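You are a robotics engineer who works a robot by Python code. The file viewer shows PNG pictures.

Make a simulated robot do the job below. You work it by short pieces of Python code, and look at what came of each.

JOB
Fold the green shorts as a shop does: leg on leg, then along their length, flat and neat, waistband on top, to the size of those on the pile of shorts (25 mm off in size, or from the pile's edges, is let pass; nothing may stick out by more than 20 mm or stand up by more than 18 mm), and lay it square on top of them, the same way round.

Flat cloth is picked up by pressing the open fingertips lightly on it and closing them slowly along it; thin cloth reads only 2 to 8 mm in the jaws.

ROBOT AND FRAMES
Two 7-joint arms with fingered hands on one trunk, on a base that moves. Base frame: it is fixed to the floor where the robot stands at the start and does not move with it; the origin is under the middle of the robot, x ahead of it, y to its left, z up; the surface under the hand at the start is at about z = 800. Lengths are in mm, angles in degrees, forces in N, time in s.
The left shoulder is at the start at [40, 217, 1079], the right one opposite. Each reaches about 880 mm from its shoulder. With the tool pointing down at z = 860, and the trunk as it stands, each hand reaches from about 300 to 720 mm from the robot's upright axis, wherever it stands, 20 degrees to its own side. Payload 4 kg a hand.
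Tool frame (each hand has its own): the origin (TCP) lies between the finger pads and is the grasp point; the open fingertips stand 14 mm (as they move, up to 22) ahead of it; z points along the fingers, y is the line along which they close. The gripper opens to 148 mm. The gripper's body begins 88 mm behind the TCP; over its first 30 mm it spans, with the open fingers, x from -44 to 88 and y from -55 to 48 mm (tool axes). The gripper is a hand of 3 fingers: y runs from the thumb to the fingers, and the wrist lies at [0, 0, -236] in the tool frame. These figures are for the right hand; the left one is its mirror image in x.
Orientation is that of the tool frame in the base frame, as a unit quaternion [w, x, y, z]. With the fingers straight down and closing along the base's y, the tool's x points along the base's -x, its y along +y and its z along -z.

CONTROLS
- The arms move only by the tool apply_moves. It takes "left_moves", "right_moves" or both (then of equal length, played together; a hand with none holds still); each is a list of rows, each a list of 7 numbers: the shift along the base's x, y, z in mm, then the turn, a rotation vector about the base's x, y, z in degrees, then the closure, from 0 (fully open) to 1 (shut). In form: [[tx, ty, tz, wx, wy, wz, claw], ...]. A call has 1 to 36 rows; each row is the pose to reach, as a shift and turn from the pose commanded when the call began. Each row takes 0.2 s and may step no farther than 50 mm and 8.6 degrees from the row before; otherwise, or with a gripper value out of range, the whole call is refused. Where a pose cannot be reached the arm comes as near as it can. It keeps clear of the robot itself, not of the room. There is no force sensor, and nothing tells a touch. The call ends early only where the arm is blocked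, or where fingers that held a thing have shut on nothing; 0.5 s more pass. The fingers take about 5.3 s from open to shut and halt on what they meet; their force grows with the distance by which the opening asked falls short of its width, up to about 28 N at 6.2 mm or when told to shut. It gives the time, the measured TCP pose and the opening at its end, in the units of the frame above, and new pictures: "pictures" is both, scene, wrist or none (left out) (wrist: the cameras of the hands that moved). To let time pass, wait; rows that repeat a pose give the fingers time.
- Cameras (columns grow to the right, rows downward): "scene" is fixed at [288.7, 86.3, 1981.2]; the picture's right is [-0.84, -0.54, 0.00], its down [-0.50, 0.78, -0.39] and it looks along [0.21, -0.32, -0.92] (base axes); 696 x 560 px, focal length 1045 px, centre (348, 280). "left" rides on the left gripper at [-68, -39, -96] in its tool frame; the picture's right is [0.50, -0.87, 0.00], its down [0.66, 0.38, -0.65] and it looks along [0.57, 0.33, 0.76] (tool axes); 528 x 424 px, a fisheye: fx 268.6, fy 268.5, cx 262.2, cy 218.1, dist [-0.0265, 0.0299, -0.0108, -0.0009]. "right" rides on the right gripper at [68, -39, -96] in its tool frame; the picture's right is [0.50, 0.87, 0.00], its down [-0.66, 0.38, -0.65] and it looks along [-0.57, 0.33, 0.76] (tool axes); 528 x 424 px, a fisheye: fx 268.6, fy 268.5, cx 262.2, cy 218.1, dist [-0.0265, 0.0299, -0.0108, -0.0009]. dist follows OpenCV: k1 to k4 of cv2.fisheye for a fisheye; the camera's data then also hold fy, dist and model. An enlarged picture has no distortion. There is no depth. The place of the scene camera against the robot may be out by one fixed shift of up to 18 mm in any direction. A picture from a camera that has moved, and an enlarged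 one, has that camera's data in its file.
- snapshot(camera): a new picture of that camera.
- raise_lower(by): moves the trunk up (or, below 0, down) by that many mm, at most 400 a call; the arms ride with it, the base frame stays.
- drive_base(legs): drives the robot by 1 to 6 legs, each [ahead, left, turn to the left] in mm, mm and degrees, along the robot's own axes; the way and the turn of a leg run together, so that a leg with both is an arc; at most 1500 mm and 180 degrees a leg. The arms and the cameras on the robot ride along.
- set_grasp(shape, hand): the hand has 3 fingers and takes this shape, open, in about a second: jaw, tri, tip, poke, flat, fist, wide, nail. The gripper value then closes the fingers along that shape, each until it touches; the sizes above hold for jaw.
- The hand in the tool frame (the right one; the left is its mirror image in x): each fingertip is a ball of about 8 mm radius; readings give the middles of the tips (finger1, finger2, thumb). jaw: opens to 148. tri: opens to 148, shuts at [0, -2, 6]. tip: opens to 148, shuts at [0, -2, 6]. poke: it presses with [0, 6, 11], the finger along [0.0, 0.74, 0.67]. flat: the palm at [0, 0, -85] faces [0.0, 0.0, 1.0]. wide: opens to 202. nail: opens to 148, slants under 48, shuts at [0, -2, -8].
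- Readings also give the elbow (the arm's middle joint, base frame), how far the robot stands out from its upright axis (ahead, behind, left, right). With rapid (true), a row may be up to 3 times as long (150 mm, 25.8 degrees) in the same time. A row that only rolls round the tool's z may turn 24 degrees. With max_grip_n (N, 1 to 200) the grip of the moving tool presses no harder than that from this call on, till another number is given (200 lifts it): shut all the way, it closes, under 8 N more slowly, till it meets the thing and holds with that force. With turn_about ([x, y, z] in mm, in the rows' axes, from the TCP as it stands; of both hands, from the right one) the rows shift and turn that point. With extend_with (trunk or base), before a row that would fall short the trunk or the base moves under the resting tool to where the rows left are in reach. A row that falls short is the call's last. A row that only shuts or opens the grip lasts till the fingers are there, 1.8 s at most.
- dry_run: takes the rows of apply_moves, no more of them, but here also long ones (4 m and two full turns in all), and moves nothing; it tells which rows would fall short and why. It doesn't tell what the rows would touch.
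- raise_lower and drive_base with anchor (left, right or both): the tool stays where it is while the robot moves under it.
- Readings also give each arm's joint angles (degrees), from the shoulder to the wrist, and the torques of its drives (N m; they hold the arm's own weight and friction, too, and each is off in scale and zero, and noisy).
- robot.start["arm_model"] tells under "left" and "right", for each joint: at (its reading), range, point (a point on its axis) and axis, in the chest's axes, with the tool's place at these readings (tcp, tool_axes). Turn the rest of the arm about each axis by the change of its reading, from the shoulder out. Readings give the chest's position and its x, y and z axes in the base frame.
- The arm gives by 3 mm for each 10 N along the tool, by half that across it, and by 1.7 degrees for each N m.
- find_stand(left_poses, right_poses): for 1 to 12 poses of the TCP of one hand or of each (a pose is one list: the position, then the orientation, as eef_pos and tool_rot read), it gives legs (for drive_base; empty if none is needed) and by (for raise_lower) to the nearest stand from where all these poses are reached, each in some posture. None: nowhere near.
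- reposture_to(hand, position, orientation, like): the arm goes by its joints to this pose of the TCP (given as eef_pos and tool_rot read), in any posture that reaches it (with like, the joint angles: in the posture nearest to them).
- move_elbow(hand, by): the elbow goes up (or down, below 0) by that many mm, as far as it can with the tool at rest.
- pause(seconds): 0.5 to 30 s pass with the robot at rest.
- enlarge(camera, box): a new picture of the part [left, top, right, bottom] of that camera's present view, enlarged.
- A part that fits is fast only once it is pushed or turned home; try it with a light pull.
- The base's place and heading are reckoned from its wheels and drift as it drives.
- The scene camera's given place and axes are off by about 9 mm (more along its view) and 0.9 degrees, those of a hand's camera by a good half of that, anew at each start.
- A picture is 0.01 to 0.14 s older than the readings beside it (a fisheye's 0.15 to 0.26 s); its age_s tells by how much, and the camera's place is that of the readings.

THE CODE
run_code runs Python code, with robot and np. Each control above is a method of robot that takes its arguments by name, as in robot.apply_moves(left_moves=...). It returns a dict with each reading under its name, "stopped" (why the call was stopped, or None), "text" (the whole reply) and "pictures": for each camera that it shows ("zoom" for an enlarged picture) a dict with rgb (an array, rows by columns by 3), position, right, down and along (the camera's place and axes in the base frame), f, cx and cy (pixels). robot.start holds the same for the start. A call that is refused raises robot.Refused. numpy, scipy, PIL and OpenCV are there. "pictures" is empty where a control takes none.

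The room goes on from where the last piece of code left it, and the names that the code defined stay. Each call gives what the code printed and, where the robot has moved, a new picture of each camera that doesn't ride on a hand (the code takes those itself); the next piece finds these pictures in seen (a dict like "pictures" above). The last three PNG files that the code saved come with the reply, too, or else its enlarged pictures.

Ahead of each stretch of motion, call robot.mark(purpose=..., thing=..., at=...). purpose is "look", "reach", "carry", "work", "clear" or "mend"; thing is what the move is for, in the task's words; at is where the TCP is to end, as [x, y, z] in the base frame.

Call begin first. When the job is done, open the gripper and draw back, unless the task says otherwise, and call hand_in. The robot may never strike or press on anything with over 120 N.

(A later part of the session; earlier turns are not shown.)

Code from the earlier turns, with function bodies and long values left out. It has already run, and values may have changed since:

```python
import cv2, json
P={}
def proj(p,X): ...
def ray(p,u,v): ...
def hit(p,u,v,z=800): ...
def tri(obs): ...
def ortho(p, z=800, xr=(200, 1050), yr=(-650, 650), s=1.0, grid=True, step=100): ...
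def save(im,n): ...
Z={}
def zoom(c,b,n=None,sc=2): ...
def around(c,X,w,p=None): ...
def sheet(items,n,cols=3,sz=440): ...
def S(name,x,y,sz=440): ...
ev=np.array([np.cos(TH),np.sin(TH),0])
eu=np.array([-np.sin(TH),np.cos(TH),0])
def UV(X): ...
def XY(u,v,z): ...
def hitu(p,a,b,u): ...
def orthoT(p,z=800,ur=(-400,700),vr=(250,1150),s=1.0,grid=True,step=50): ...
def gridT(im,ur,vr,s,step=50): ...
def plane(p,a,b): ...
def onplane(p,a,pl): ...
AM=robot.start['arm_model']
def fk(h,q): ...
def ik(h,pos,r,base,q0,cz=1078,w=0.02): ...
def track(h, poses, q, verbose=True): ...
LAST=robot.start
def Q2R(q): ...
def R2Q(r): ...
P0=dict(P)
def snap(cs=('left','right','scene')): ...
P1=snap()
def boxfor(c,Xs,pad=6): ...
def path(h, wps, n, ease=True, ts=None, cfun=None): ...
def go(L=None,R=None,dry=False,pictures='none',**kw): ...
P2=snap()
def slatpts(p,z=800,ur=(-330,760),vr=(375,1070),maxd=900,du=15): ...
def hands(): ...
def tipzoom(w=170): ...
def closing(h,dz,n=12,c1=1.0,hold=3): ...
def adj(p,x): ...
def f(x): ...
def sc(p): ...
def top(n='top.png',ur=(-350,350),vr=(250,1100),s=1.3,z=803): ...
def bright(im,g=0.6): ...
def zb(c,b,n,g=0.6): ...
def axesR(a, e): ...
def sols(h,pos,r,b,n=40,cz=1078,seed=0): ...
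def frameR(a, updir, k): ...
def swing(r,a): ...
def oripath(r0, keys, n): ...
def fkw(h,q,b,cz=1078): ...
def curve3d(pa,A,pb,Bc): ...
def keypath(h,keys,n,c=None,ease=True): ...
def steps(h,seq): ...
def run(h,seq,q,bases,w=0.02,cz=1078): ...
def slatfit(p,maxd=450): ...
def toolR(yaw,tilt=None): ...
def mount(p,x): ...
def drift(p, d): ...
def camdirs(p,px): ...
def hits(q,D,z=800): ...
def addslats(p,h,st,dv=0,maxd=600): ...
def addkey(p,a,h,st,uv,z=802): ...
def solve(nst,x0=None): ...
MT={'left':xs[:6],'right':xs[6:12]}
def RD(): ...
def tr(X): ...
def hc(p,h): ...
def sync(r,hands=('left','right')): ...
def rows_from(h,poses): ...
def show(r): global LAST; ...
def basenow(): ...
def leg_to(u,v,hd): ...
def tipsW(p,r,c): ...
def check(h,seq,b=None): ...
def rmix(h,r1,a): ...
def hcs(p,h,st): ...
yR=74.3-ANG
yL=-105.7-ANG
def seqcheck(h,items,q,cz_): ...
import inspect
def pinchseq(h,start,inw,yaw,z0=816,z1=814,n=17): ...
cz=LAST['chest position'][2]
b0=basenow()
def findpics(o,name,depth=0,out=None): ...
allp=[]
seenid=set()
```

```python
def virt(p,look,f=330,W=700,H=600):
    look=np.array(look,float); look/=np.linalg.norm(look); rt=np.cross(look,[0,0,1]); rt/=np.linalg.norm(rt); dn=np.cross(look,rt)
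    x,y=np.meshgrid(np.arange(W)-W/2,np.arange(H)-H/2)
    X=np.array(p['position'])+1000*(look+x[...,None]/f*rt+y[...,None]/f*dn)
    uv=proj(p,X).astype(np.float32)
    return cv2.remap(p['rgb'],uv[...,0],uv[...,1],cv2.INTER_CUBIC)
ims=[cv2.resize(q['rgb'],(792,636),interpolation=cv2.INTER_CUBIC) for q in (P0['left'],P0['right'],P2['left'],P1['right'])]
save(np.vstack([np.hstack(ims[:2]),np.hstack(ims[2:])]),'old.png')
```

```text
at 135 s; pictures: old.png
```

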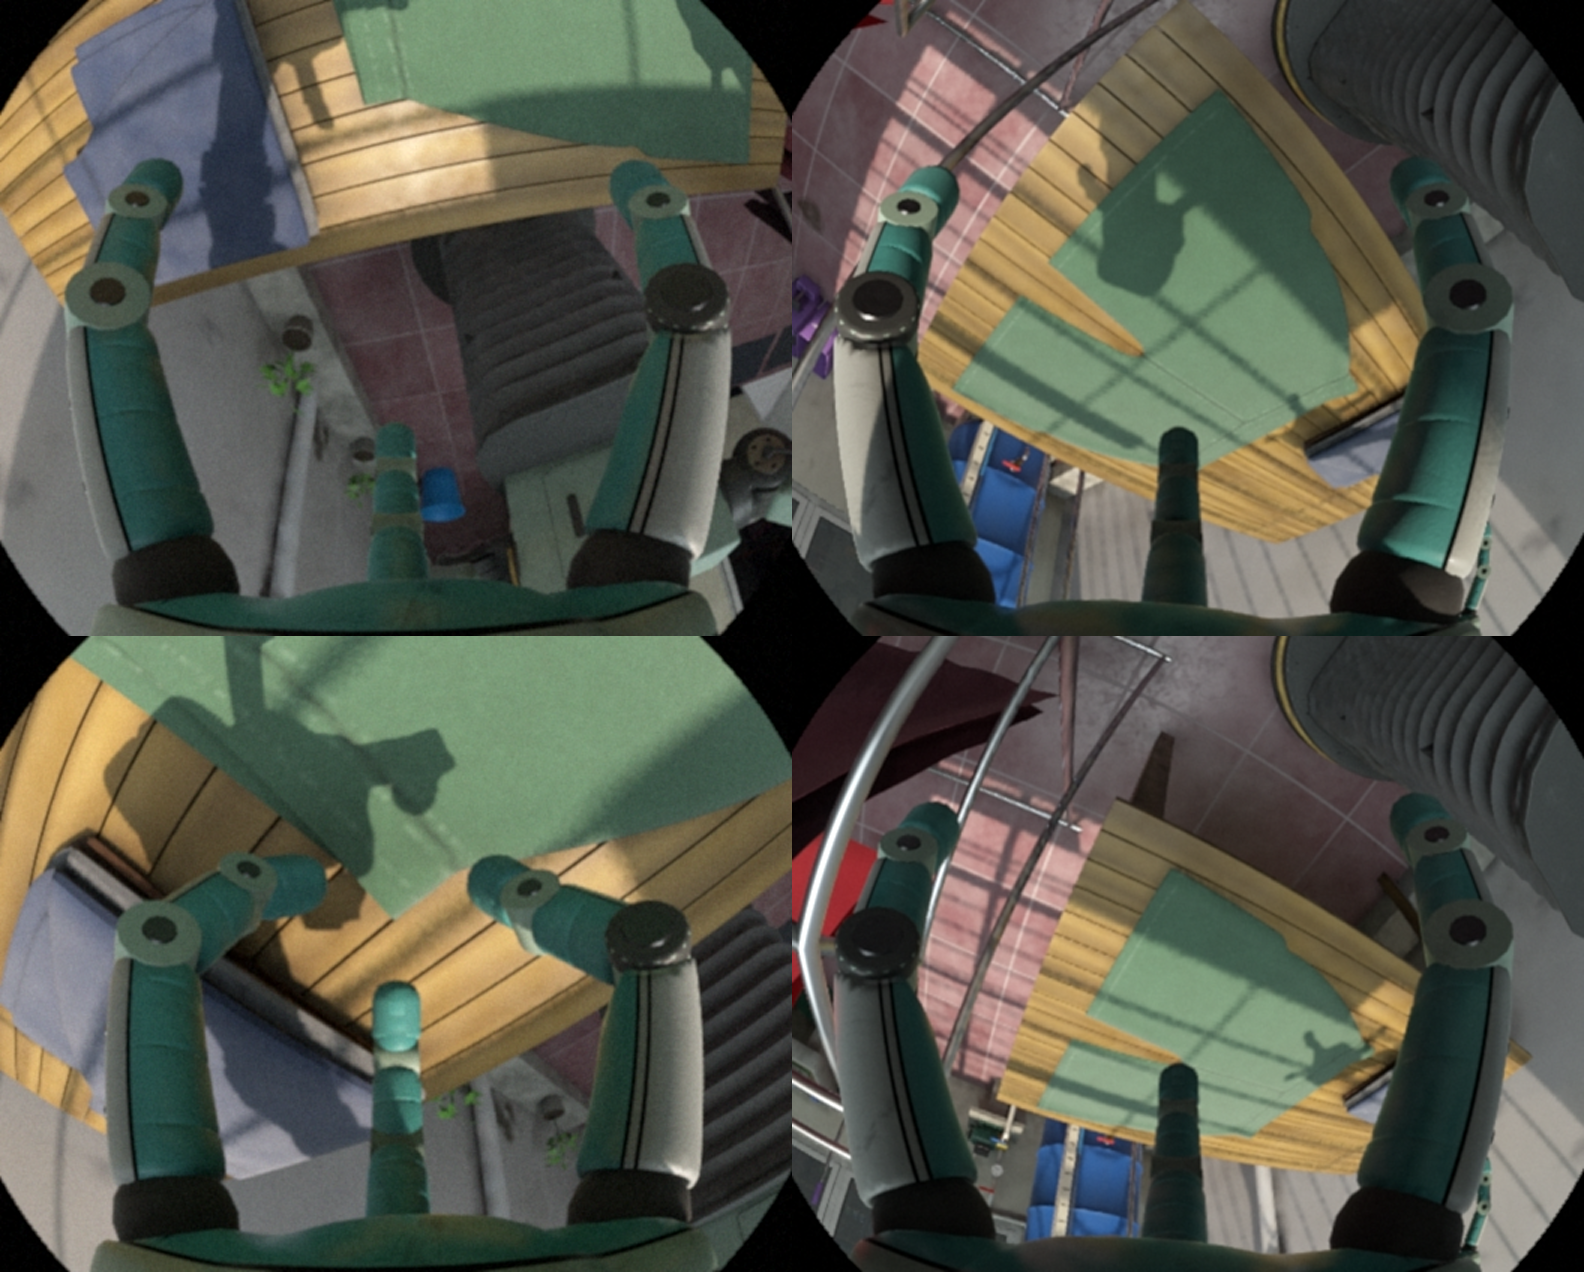

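```python
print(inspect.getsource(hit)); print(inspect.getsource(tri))
pa=mount(P0['left'],MT['left']); pb=mount(P2['left'],MT['left'])
def H(p,x,y,z): return UV(hit(p,(x/1.5,y/1.5),z))
print('floor/ledge',H(pa,305,270,0),H(pa,380,430,0))
for z in (0,100,200,300,400): print(z,'ledge/wall',H(pa,243,283,z),H(pa,300,385,z),'| front',H(pa,293,270,z))
print('table left edge',H(pa,50,300,800),H(pa,5,215,800))
for z in (100,200,300,400,500): print(z,'pipe foot',H(pa,308,402,z),'plant',H(pa,288,375,z),H(pb,460,1100-636,z),'pot',H(pa,297,330,z),H(pb,552,1105-636,z))
```

```text
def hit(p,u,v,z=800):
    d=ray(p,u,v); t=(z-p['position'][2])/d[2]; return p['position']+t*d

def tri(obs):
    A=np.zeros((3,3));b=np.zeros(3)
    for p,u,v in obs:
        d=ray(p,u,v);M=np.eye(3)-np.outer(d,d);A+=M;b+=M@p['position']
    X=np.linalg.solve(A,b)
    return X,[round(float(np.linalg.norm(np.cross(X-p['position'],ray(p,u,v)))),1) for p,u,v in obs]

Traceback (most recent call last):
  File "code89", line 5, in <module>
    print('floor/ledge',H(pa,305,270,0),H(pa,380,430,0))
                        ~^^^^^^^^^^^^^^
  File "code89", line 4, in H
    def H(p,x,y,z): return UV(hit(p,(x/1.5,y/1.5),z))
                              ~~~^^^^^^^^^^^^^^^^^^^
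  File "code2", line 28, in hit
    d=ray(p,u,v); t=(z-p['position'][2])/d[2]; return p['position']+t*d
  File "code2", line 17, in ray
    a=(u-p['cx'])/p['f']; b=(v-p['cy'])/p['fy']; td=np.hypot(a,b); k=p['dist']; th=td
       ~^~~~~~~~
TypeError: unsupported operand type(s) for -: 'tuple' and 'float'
at 135 s; pictures: none, as the robot has not moved
```

```python
def H(p,x,y,z): return np.round(UV(hit(p,x/1.5,y/1.5,z)))
print('floor/ledge',H(pa,305,270,0),H(pa,380,430,0))
for z in (0,100,200,300,400): print(z,'ledge/wall',H(pa,243,283,z),H(pa,300,385,z),'| front',H(pa,293,270,z))
print('table left edge',H(pa,50,300,800),H(pa,5,215,800))
for a_,b_ in [((288,375),(460,464)),((297,330),(552,469)),((360,487),(560,514))]:
    X,e=tri([(pa,a_[0]/1.5,a_[1]/1.5),(pb,b_[0]/1.5,b_[1]/1.5)]); print(np.round(UV(X)),e)
for z in (100,300,500,700): print(z,'pipe',H(pa,308,402,z),H(pa,282,585,z),H(pb,483,454,z),H(pb,497,570,z))
```

```text
floor/ledge [692. -89.   0.] [  702. -1120.     0.]
0 ledge/wall [951. -73.   0.] [ 967. -675.    0.] | front [735. -76.   0.]
100 ledge/wall [888. -18. 100.] [ 903. -570.  100.] | front [690. -21. 100.]
200 ledge/wall [825.  36. 200.] [ 838. -466.  200.] | front [645.  34. 200.]
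300 ledge/wall [762.  91. 300.] [ 774. -362.  300.] | front [600.  89. 300.]
400 ledge/wall [699. 145. 400.] [ 710. -257.  400.] | front [555. 143. 400.]
table left edge [826. 449. 800.] [800. 616. 800.]
[ 666. -130.  481.] [8.9, 8.9]
[318. 313. 845.] [59.3, 59.3]
[ 750. -983.  401.] [0.3, 0.3]
100 pipe [ 916. -689.  100.] [ 3106. -4535.   100.] [ 929. -720.  100.] [ 2109. -2686.   100.]
300 pipe [ 785. -459.  300.] [ 2581. -3612.   300.] [ 752. -416.  300.] [ 1662. -1934.   300.]
500 pipe [ 654. -229.  500.] [ 2055. -2689.   500.] [ 574. -112.  500.] [ 1216. -1182.   500.]
700 pipe [523.   1. 700.] [ 1529. -1766.   700.] [397. 192. 700.] [ 770. -430.  700.]
at 135 s; pictures: none, as the robot has not moved
```

```python
L=path('left',[((-33,501,1135),None,None)],16)
R=path('right',[((-50,713,1135),None,None)],16)
check('left',L);check('right',R)
robot.mark(purpose='work',thing='green shorts, fold along their length by lifting the fold line',at=[float(x) for x in XY(-33,501,1135)])
r=go(L,R)
hands(); tipzoom(260)
```

```text
left step [21.7  0. ] err 0.0 margin 5 q [ 120.  -13.  -96.   79.  -90.  101. -132.] elbow [ 241.  447. 1383.] min u [ 220.  488. 1210.]
right step [21.7  0. ] err 0.0 margin 30 q [ 120.   27. -117.   70.  -95.  107.   12.] elbow [-216.  488. 1365.] min u [-235.  512. 1275.]
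t 139.2 stopped None base [108.2 116.2 -10.5] chest z 1206.6
left uvz [ -33.1  501.8 1134.7] d [-0.1  0.8 -0.3] rot err 0.1 w 20.5 tips [[-9.7, 7.6, 1.7], [8.4, 3.2, 0.6], [-0.4, -11.4, 2.7]] 
   q [121.1, -12.3, -95.1, 80.9, -89.6, 101.1, -130.3] elbow [ 243.4  446.6 1386. ] tq [15.36, 5.89, 6.95, -1.98, 0.02, -0.08, 0.03]
right uvz [ -50.8  713.9 1135. ] d [-0.8  0.9  0. ] rot err 0.2 w 16.1 tips [[7.6, 2.9, 2.0], [-10.7, 4.9, 2.8], [-0.5, -8.8, 2.4]] 
   q [120.0, 26.1, -116.1, 70.2, -95.4, 107.7, 12.4] elbow [-217.3  484.3 1366. ] tq [18.97, -2.16, 4.88, -2.14, -0.1, 0.06, -0.13]
at 140 s; pictures: scene, hands.png, tips.png
```

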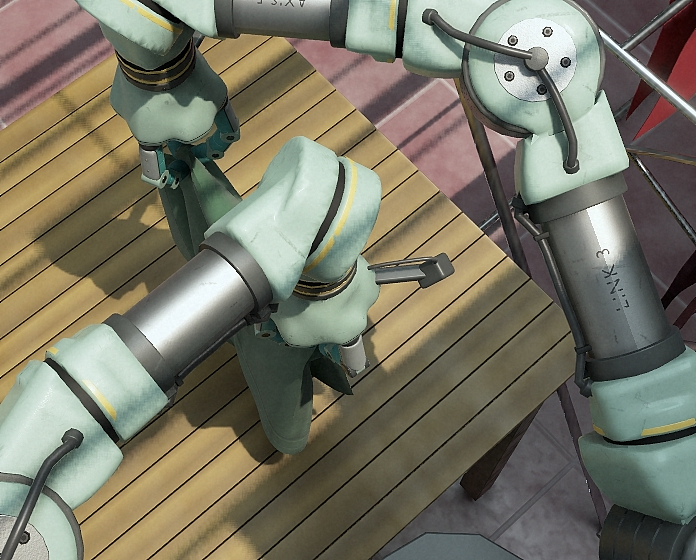

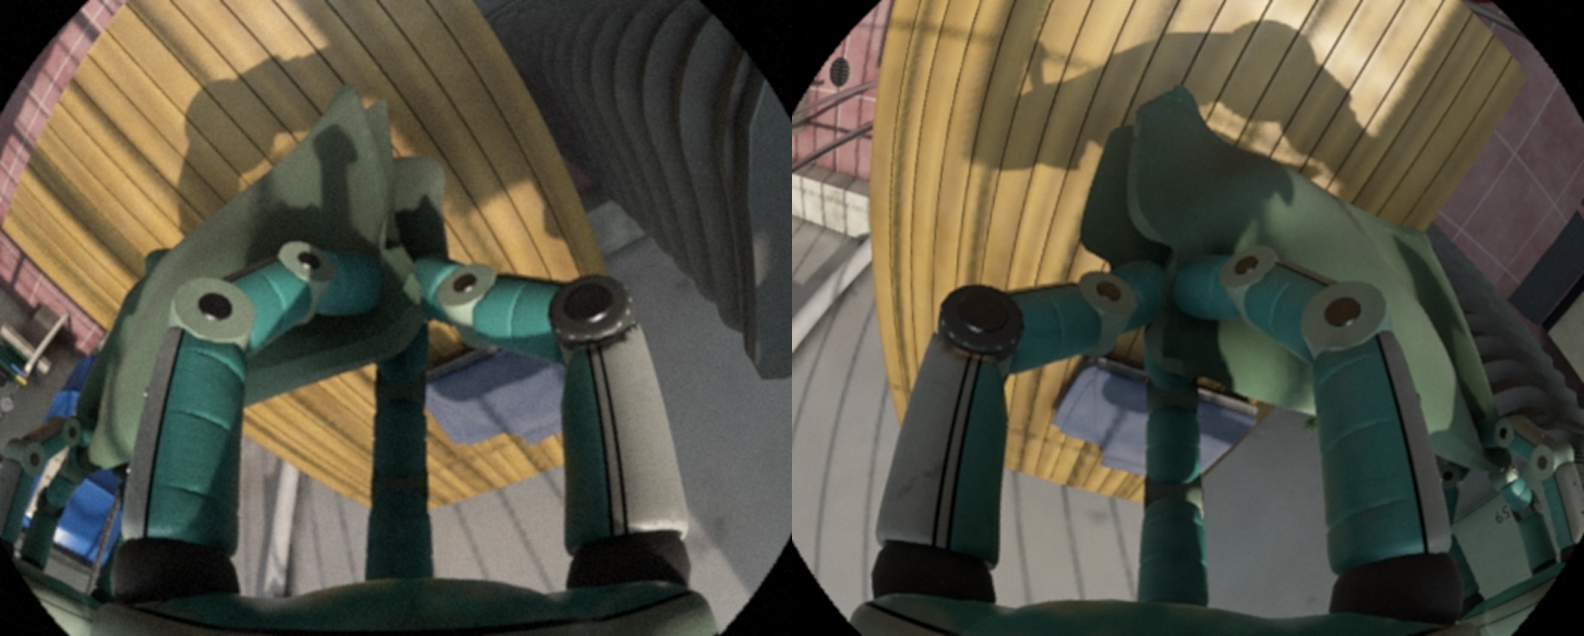

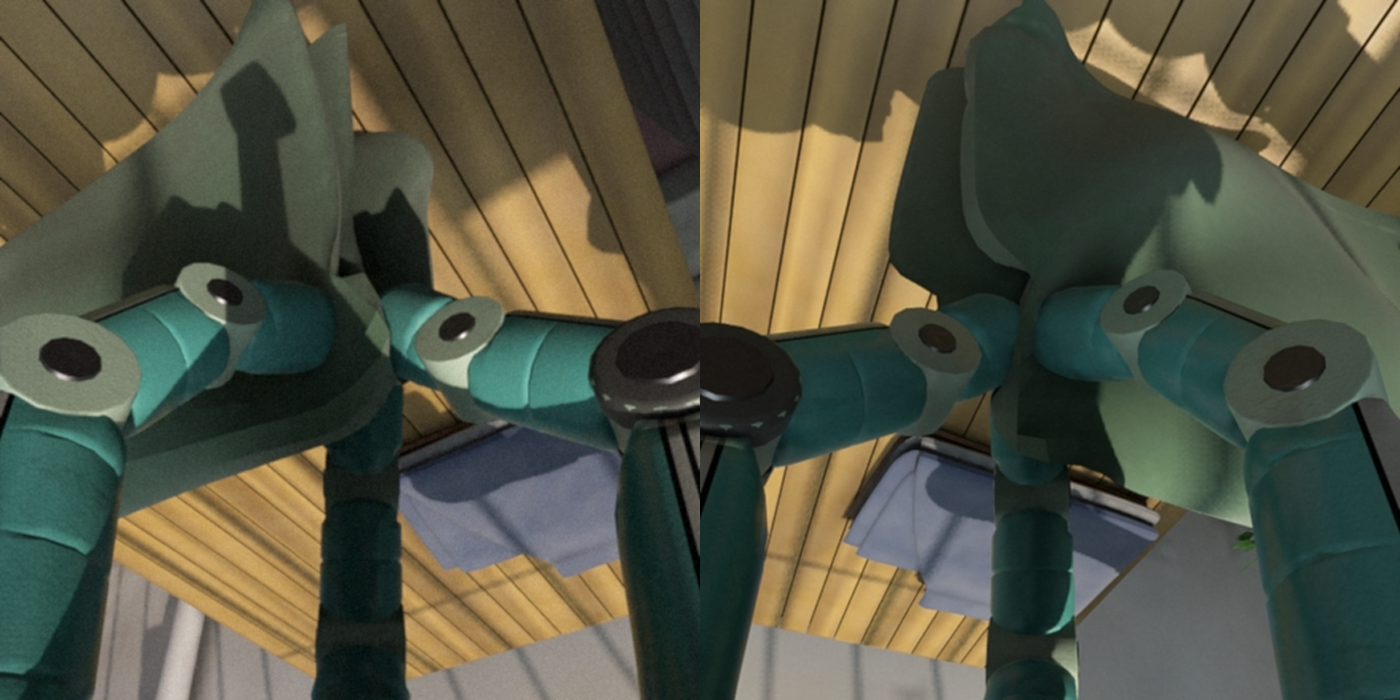

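```python
snap()
zb('scene',[120,120,420,480],'s',0.7)
zb('left',[30,30,330,330],'l',0.6)
zb('right',[170,30,500,330],'r',0.6)
print([Z[k]['rgb'].shape for k in 'slr'])
```

```text
[(560, 696, 3), (528, 528, 3), (528, 528, 3)]
at 142 s; pictures: zs.png, zl.png, zr.png
```

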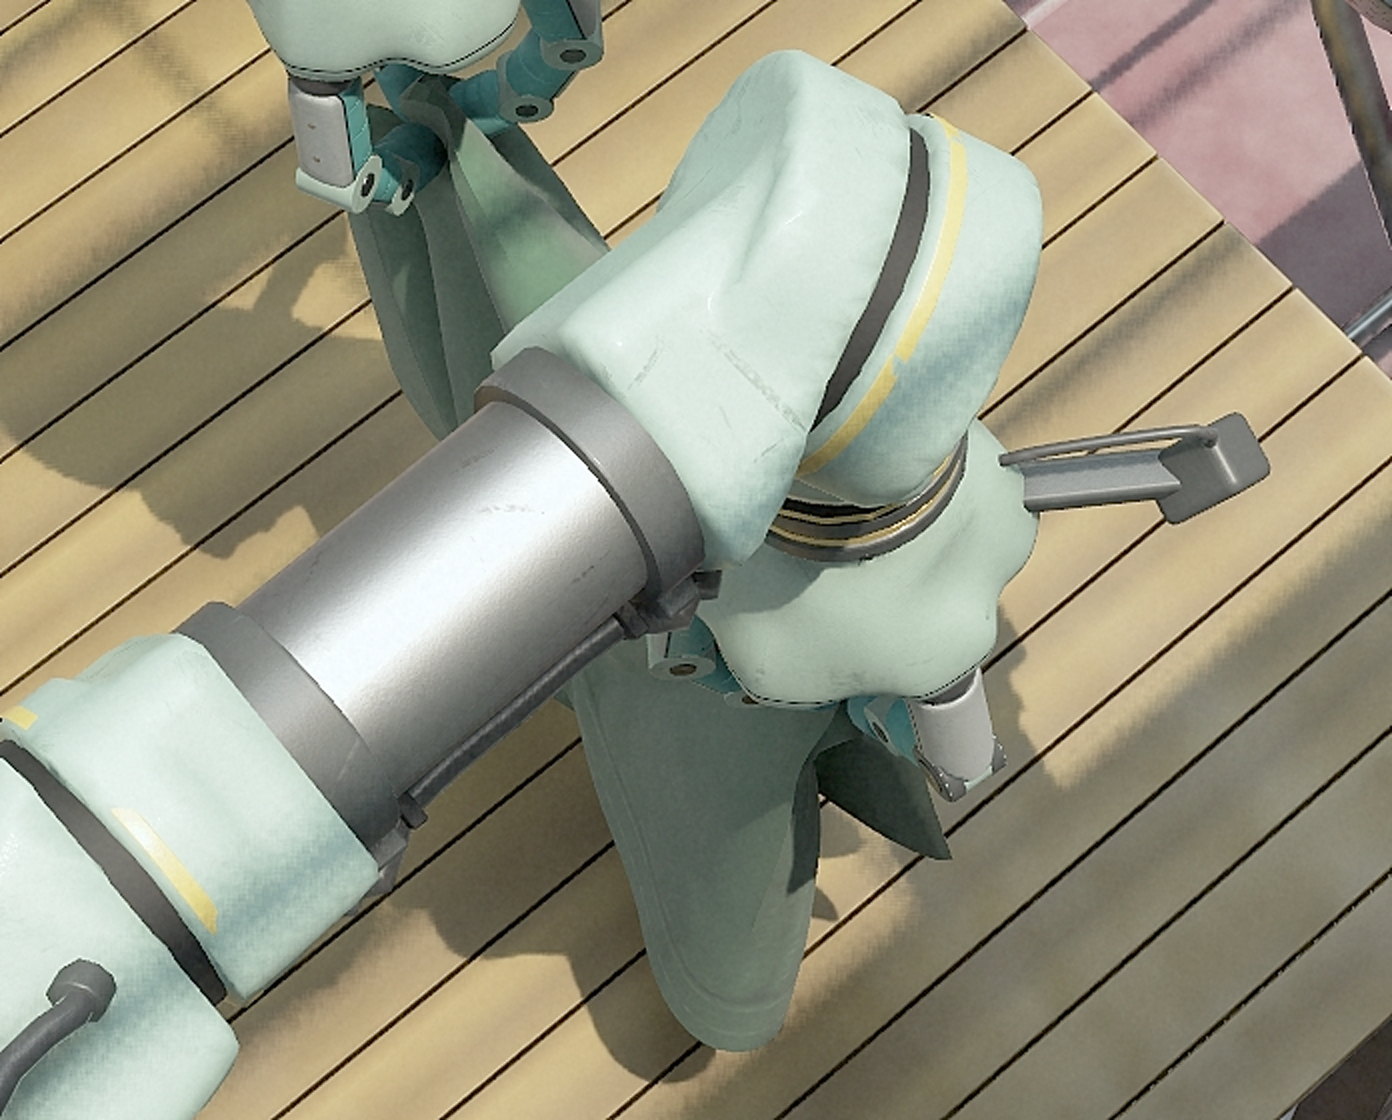

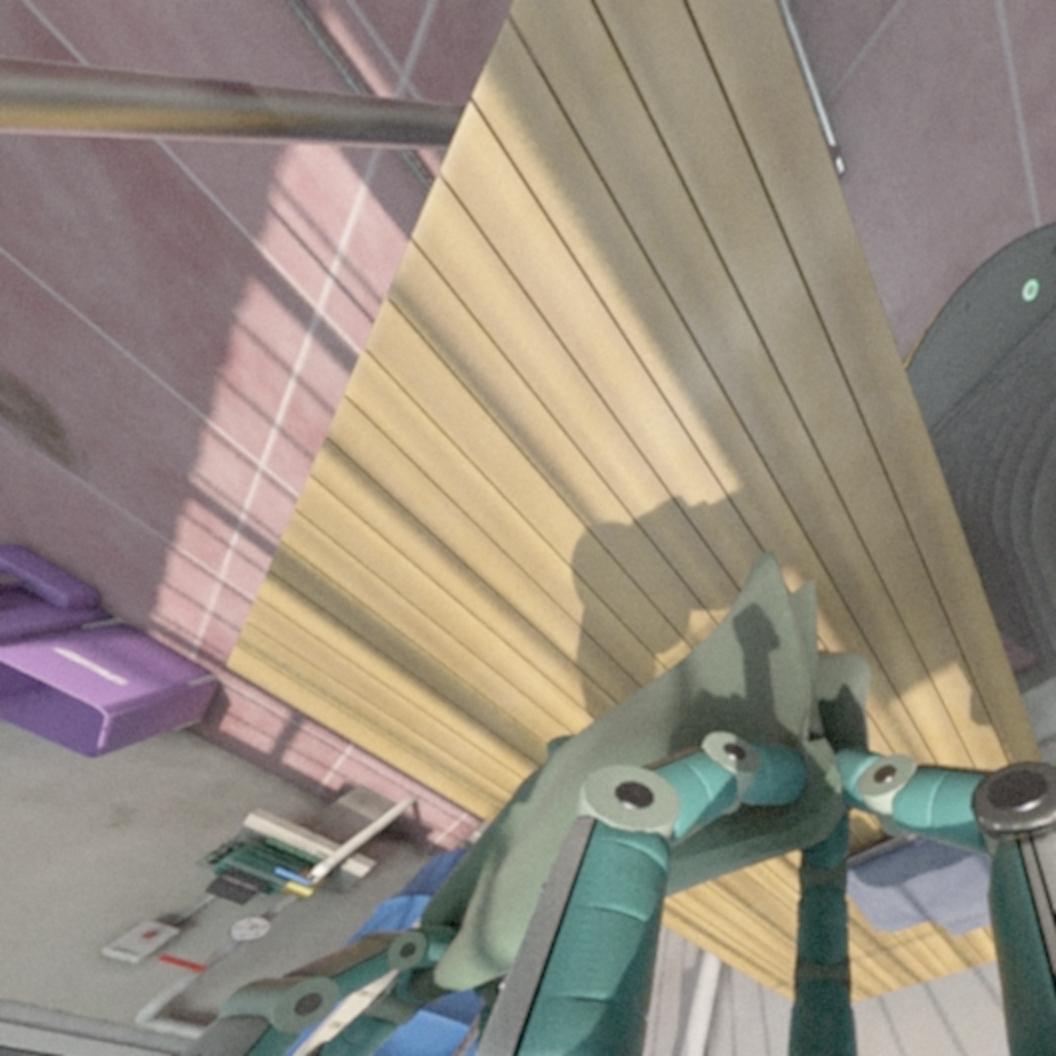

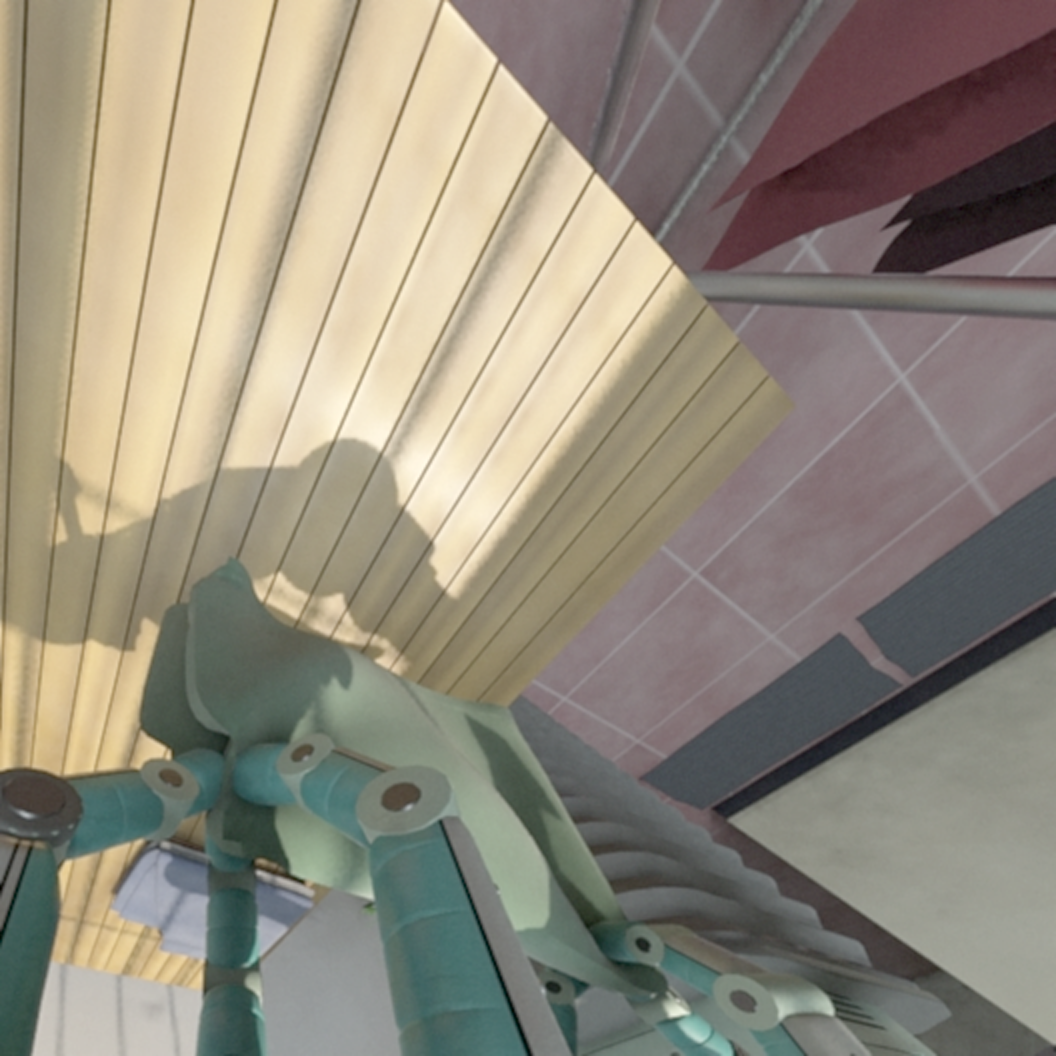

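```python
S_=sc(Z['s']); L_=hc(Z['l'],'left'); R_=hc(Z['r'],'right')
def T(*obs):
    X,e=tri([(p,x/2,y/2) for p,x,y in obs]); return np.round(UV(X)),e
print('near hem corner',T((S_,950,858),(L_,770,552),(R_,510,708)))
print('near hem corner b',T((S_,950,858),(L_,812,580)))
print('near hem corner c',T((L_,770,552),(R_,510,708)))
print('near waist',T((S_,750,1048),(L_,858,655)))
print('far hem',T((L_,555,738),(R_,232,560)))
for z in (930,950,970): print(z,np.round(UV(hit(R_,232/2,560/2,z))),np.round(UV(hit(R_,170/2,605/2,z))),np.round(UV(hit(R_,192/2,585/2,z))))
```

```text
near hem corner (array([-77., 493., 941.]), [23.4, 15.6, 13.6])
near hem corner b (array([-58., 492., 919.]), [0.6, 0.6])
near hem corner c (array([-89., 501., 962.]), [0.7, 0.7])
near waist (array([ 27., 499., 855.]), [1.0, 1.0])
far hem (array([-89., 731., 949.]), [1.2, 1.2])
930 [-85. 730. 930.] [-42. 760. 930.] [-61. 750. 930.]
950 [-88. 731. 950.] [-48. 759. 950.] [-65. 749. 950.]
970 [-90. 732. 970.] [-53. 757. 970.] [-69. 749. 970.]
at 142 s; pictures: none, as the robot has not moved
```

```python
cz=LAST['chest position'][2]
qL=np.array(LAST['left_joint angles']); qR=np.array(LAST['right_joint angles'])
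def lay(b,tl,tr_,verbose=False,cz=cz):
    du=b[0]-108
    key=[(-33+du,501,1165,0),(470,450,1165,0.7),(625,443,1075,1),(540,439,1040,1),(455,435,1010,1),(380,432,940,1),(325,430,881,1),(280,428,885,1)]
    res={}
    for h,q,off,yaw,tt in (('left',qL,(0,0),yL,tl),('right',qR,(-10,213),yR,tr_)):
        seq=[]
        for i in range(len(key)-1):
            for a in (1/3,2/3,1):
                k=np.array(key[i])*(1-a)+np.array(key[i+1])*a
                t_=np.interp(i+a,[0,2,4,6,7],[0,tt[0],tt[0],tt[1],tt[1]])
                seq.append(((k[0]+off[0],k[1]+off[1],k[2]),toolR(yaw-1.7,t_*ev)))
        w_,mm,qs,els=run(h,seq,q,[b]*len(seq),cz=cz)
        res[h]=(round(w_,1),round(mm),np.round(els[:,0].max()),np.round(qs[-4]))
        if verbose:
            for s_,q_,e_ in list(zip(seq,qs,els))[2::3]: print(h,np.round(s_[0]),np.round(q_),np.round(e_))
    return res
for b in [(290,116,-10.5),(320,116,-10.5),(350,116,-10.5),(320,116,-18),(350,116,-18),(290,116,-3),(260,116,-3)]:
    print(b,lay(b,(35,35),(40,45)))
```

```text
(290, 116, -10.5) {'left': (np.float64(0.0), 1, np.float64(718.0), array([  95.,  -16., -121.,  103., -115.,  110., -113.])), 'right': (np.float64(0.0), 9, np.float64(226.0), array([ 72.,  35., -91.,  91., -88.,  48.,  40.]))}
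(320, 116, -10.5) {'left': (np.float64(0.0), 1, np.float64(722.0), array([  96.,  -20., -121.,   97., -112.,  109., -115.])), 'right': (np.float64(0.0), 15, np.float64(218.0), array([ 71.,  39., -90.,  92., -86.,  49.,  36.]))}
(350, 116, -10.5) {'left': (np.float64(10.0), 1, np.float64(724.0), array([  90.,  -22., -116.,   91., -122.,  121., -121.])), 'right': (np.float64(0.0), 21, np.float64(213.0), array([ 70.,  42., -89.,  92., -84.,  51.,  31.]))}
(320, 116, -18) {'left': (np.float64(0.0), 4, np.float64(733.0), array([  94.,  -13., -120.,  102., -113.,  110., -109.])), 'right': (np.float64(0.0), 3, np.float64(244.0), array([ 72.,  28., -90.,  84., -84.,  54.,  30.]))}
(350, 116, -18) {'left': (np.float64(0.0), 1, np.float64(733.0), array([  95.,  -18., -121.,   96., -110.,  109., -111.])), 'right': (np.float64(0.0), 9, np.float64(233.0), array([ 71.,  32., -89.,  84., -83.,  56.,  26.]))}
(290, 116, -3) {'left': (np.float64(0.1), 1, np.float64(705.0), array([  95.,  -22., -120.,   98., -117.,  112., -120.])), 'right': (np.float64(0.0), 21, np.float64(206.0), array([ 71.,  45., -92.,  98., -90.,  43.,  46.]))}
(260, 116, -3) {'left': (np.float64(0.0), 1, np.float64(698.0), array([  96.,  -18., -121.,  103., -118.,  110., -118.])), 'right': (np.float64(0.0), 15, np.float64(213.0), array([ 72.,  41., -93.,  97., -92.,  42.,  51.]))}
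at 142 s; pictures: none, as the robot has not moved
```

```python
lg=leg_to(295,116,-10.5); print(lg)
robot.mark(purpose='carry',thing='green shorts to the pile of shorts',at=[float(x) for x in XY(154,501,1135)])
r=robot.drive_base(legs=[lg])
sync(r); show(r)
hands()
```

```text
[16.67908269686066, 186.07028250746055, 0.0029621820794769604]
t 143.6 stopped None base [289.6 113.9 -11.1] chest z 1206.6
left uvz [ 155.7  502.1 1135.2] d [0. 0. 0.] rot err 0.0 w 20.5 tips [[-9.7, 7.6, 1.7], [8.4, 3.2, 0.6], [-0.4, -11.4, 2.7]] 
   q [121.0, -12.2, -95.0, 80.9, -89.4, 101.2, -130.5] elbow [ 430.7  447.5 1386. ] tq [14.59, 5.18, 6.9, -2.6, 0.21, 0.0, -0.01]
right uvz [ 138.8  714.1 1135.4] d [0. 0. 0.] rot err 0.0 w 15.9 tips [[8.2, 3.7, 2.7], [-10.7, 4.9, 2.8], [-0.5, -8.8, 2.4]] 
   q [120.0, 26.1, -116.1, 70.3, -95.4, 107.7, 12.6] elbow [ -30.1  485.2 1366. ] tq [18.19, -0.71, 4.49, -1.82, -0.2, -0.06, -0.16]
at 144 s; pictures: scene, hands.png
```

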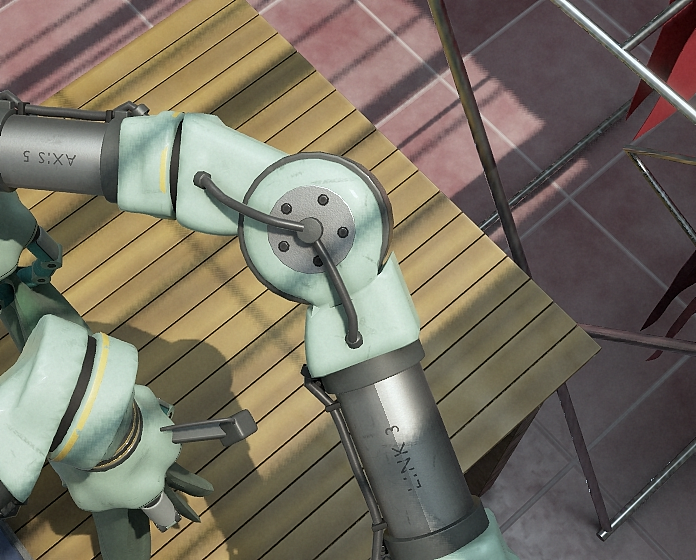

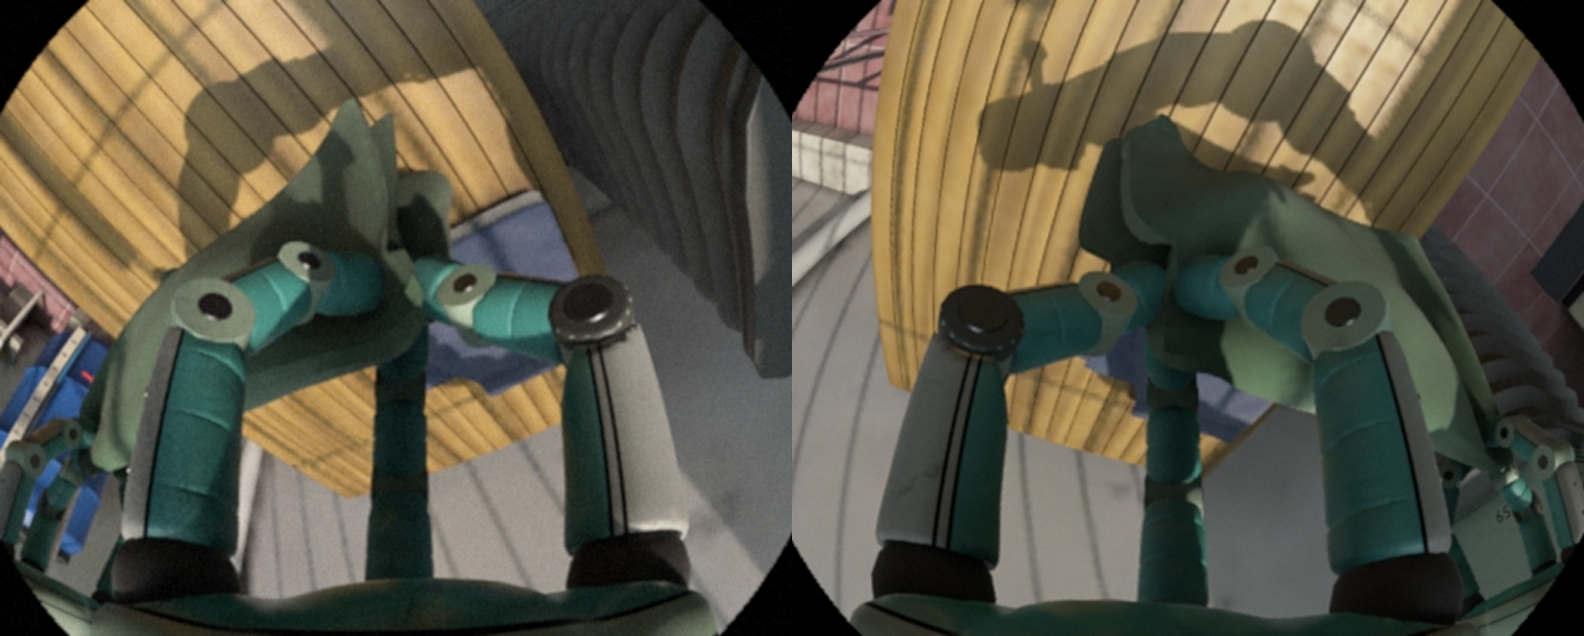

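```python
snap()
for h in ('left','right'): slatfit(hc(P[h],h),maxd=600)
a=orthoT(hc(P['left'],'left'),z=800,ur=(-400,700),vr=(330,900),s=1.3)
b=orthoT(hc(P['right'],'right'),z=800,ur=(-400,700),vr=(330,900),s=1.3)
save(np.vstack([a,b]),'o.png')
save(orthoT(hc(P['left'],'left'),z=849,ur=(250,650),vr=(350,760),s=2.5,step=20),'o2.png')
```

```text
n 278 dv -0.6 dpitch -0.13 slope 2.4 at u 41 v 602
n 507 dv -5.9 dpitch -0.03 slope 1.0 at u 130 v 717
at 146 s; pictures: o.png, o2.png
```

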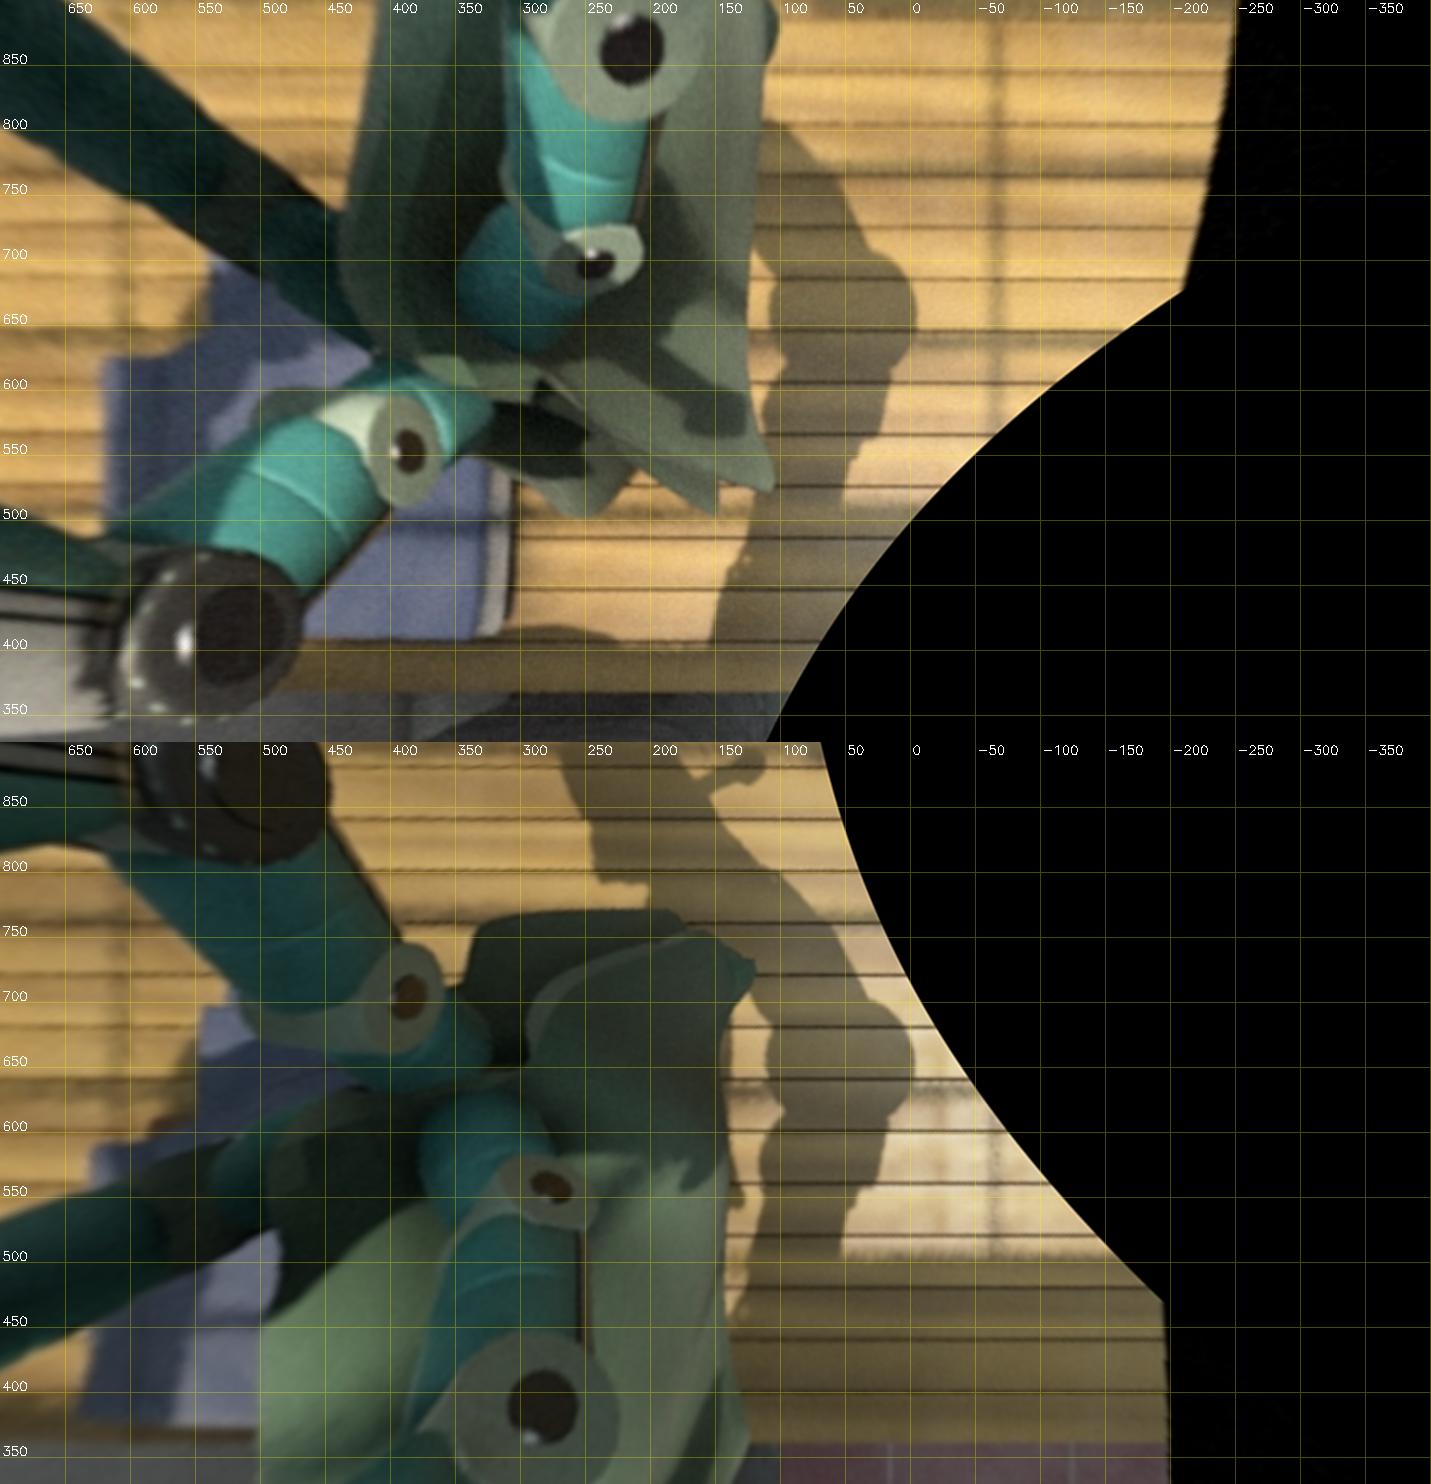

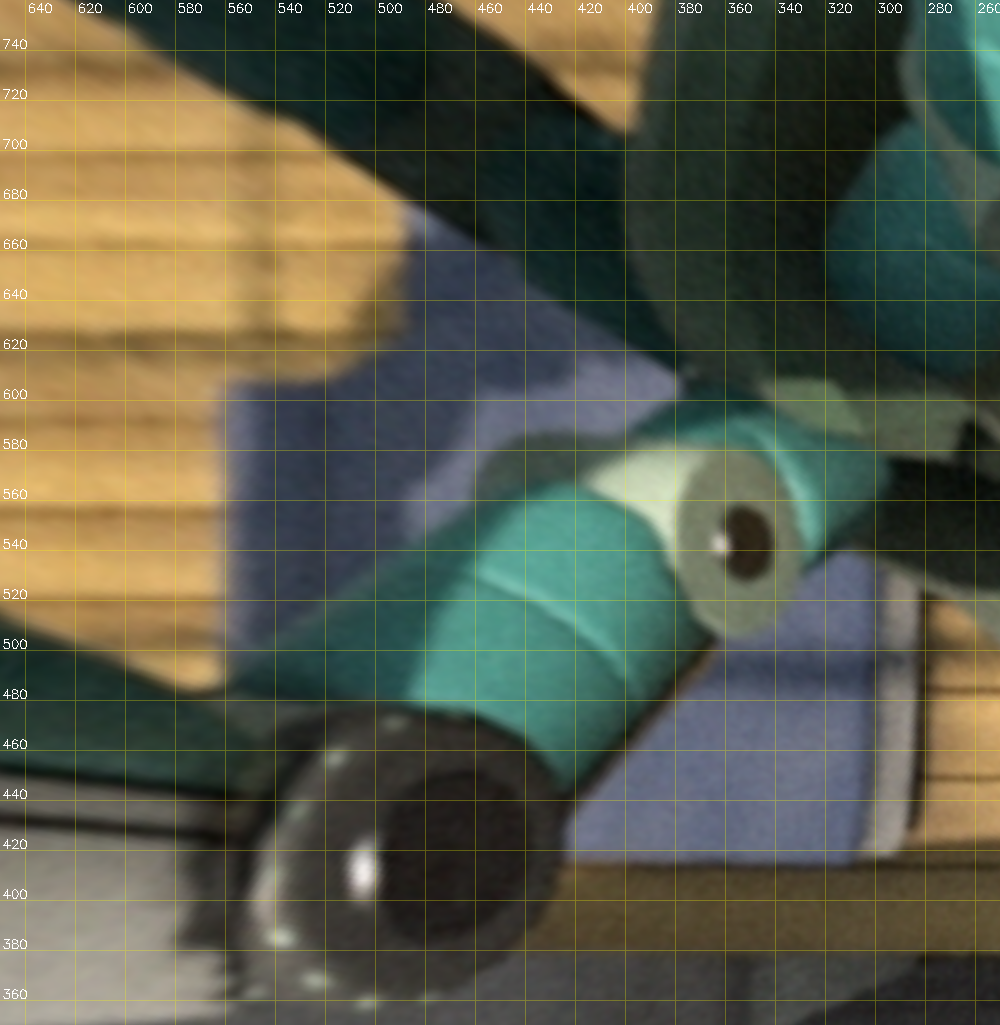

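```python
PA={h:hc(P[h],h) for h in ('left','right')}
ZA={}
ZA['l1']=hc(zoom('left',[270,110,400,240]),'left'); ZA['l2']=hc(zoom('left',[270,190,400,320]),'left'); ZA['r1']=hc(zoom('right',[180,200,330,320]),'right')
L=path('left',[((235,478,1166),None,None),((410,445,1170),toolR(yL-1.7),None)],12)
R=path('right',[((221,690,1166),None,None),((400,657,1170),toolR(yR-1.7),None)],12)
check('left',L);check('right',R)
robot.mark(purpose='carry',thing='green shorts over the pile of shorts',at=[float(x) for x in XY(410,445,1170)])
r=go(L,R)
hands()
PB={h:hc(P[h],h) for h in ('left','right')}
save(np.hstack([orthoT(PB[h],z=845,ur=(250,650),vr=(350,780),s=2,step=20) for h in ('left','right')]),'o2.png')
```

```text
left step [27.2  0.3] err 0.0 margin 13 q [ 127.   30.  -94.  120.  -88.  105. -135.] elbow [ 684.  391. 1405.] min u [ 443.  449. 1388.]
right step [27.9  0.3] err 0.0 margin 14 q [ 119.   -9. -110.   46.  -91.  115.   24.] elbow [ 185.  482. 1371.] min u [ -17.  488. 1367.]
t 152.0 stopped None base [289.4 114.  -11.1] chest z 1206.6
left uvz [ 408.2  444.8 1169.3] d [-1.8 -0.2 -0.7] rot err 0.1 w 20.5 tips [[-9.7, 7.6, 1.7], [8.4, 3.2, 0.6], [-0.4, -11.4, 2.7]] 
   q [126.7, 28.8, -92.7, 121.3, -88.0, 104.7, -133.2] elbow [ 682.8  393.3 1406. ] tq [13.18, 0.03, 6.27, -2.55, 0.17, -0.07, -0.07]
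right uvz [ 398.5  656.2 1169.2] d [-1.5 -0.8 -0.8] rot err 0.3 w 15.9 tips [[8.4, 3.2, 3.0], [-10.7, 4.9, 2.8], [-0.5, -8.8, 2.4]] 
   q [119.7, -6.0, -108.6, 51.9, -91.0, 112.9, 27.9] elbow [ 172.4  484.7 1377. ] tq [17.47, 3.86, 3.62, -2.34, -0.13, -0.02, -0.05]
at 152 s; pictures: scene, hands.png, o2.png
```

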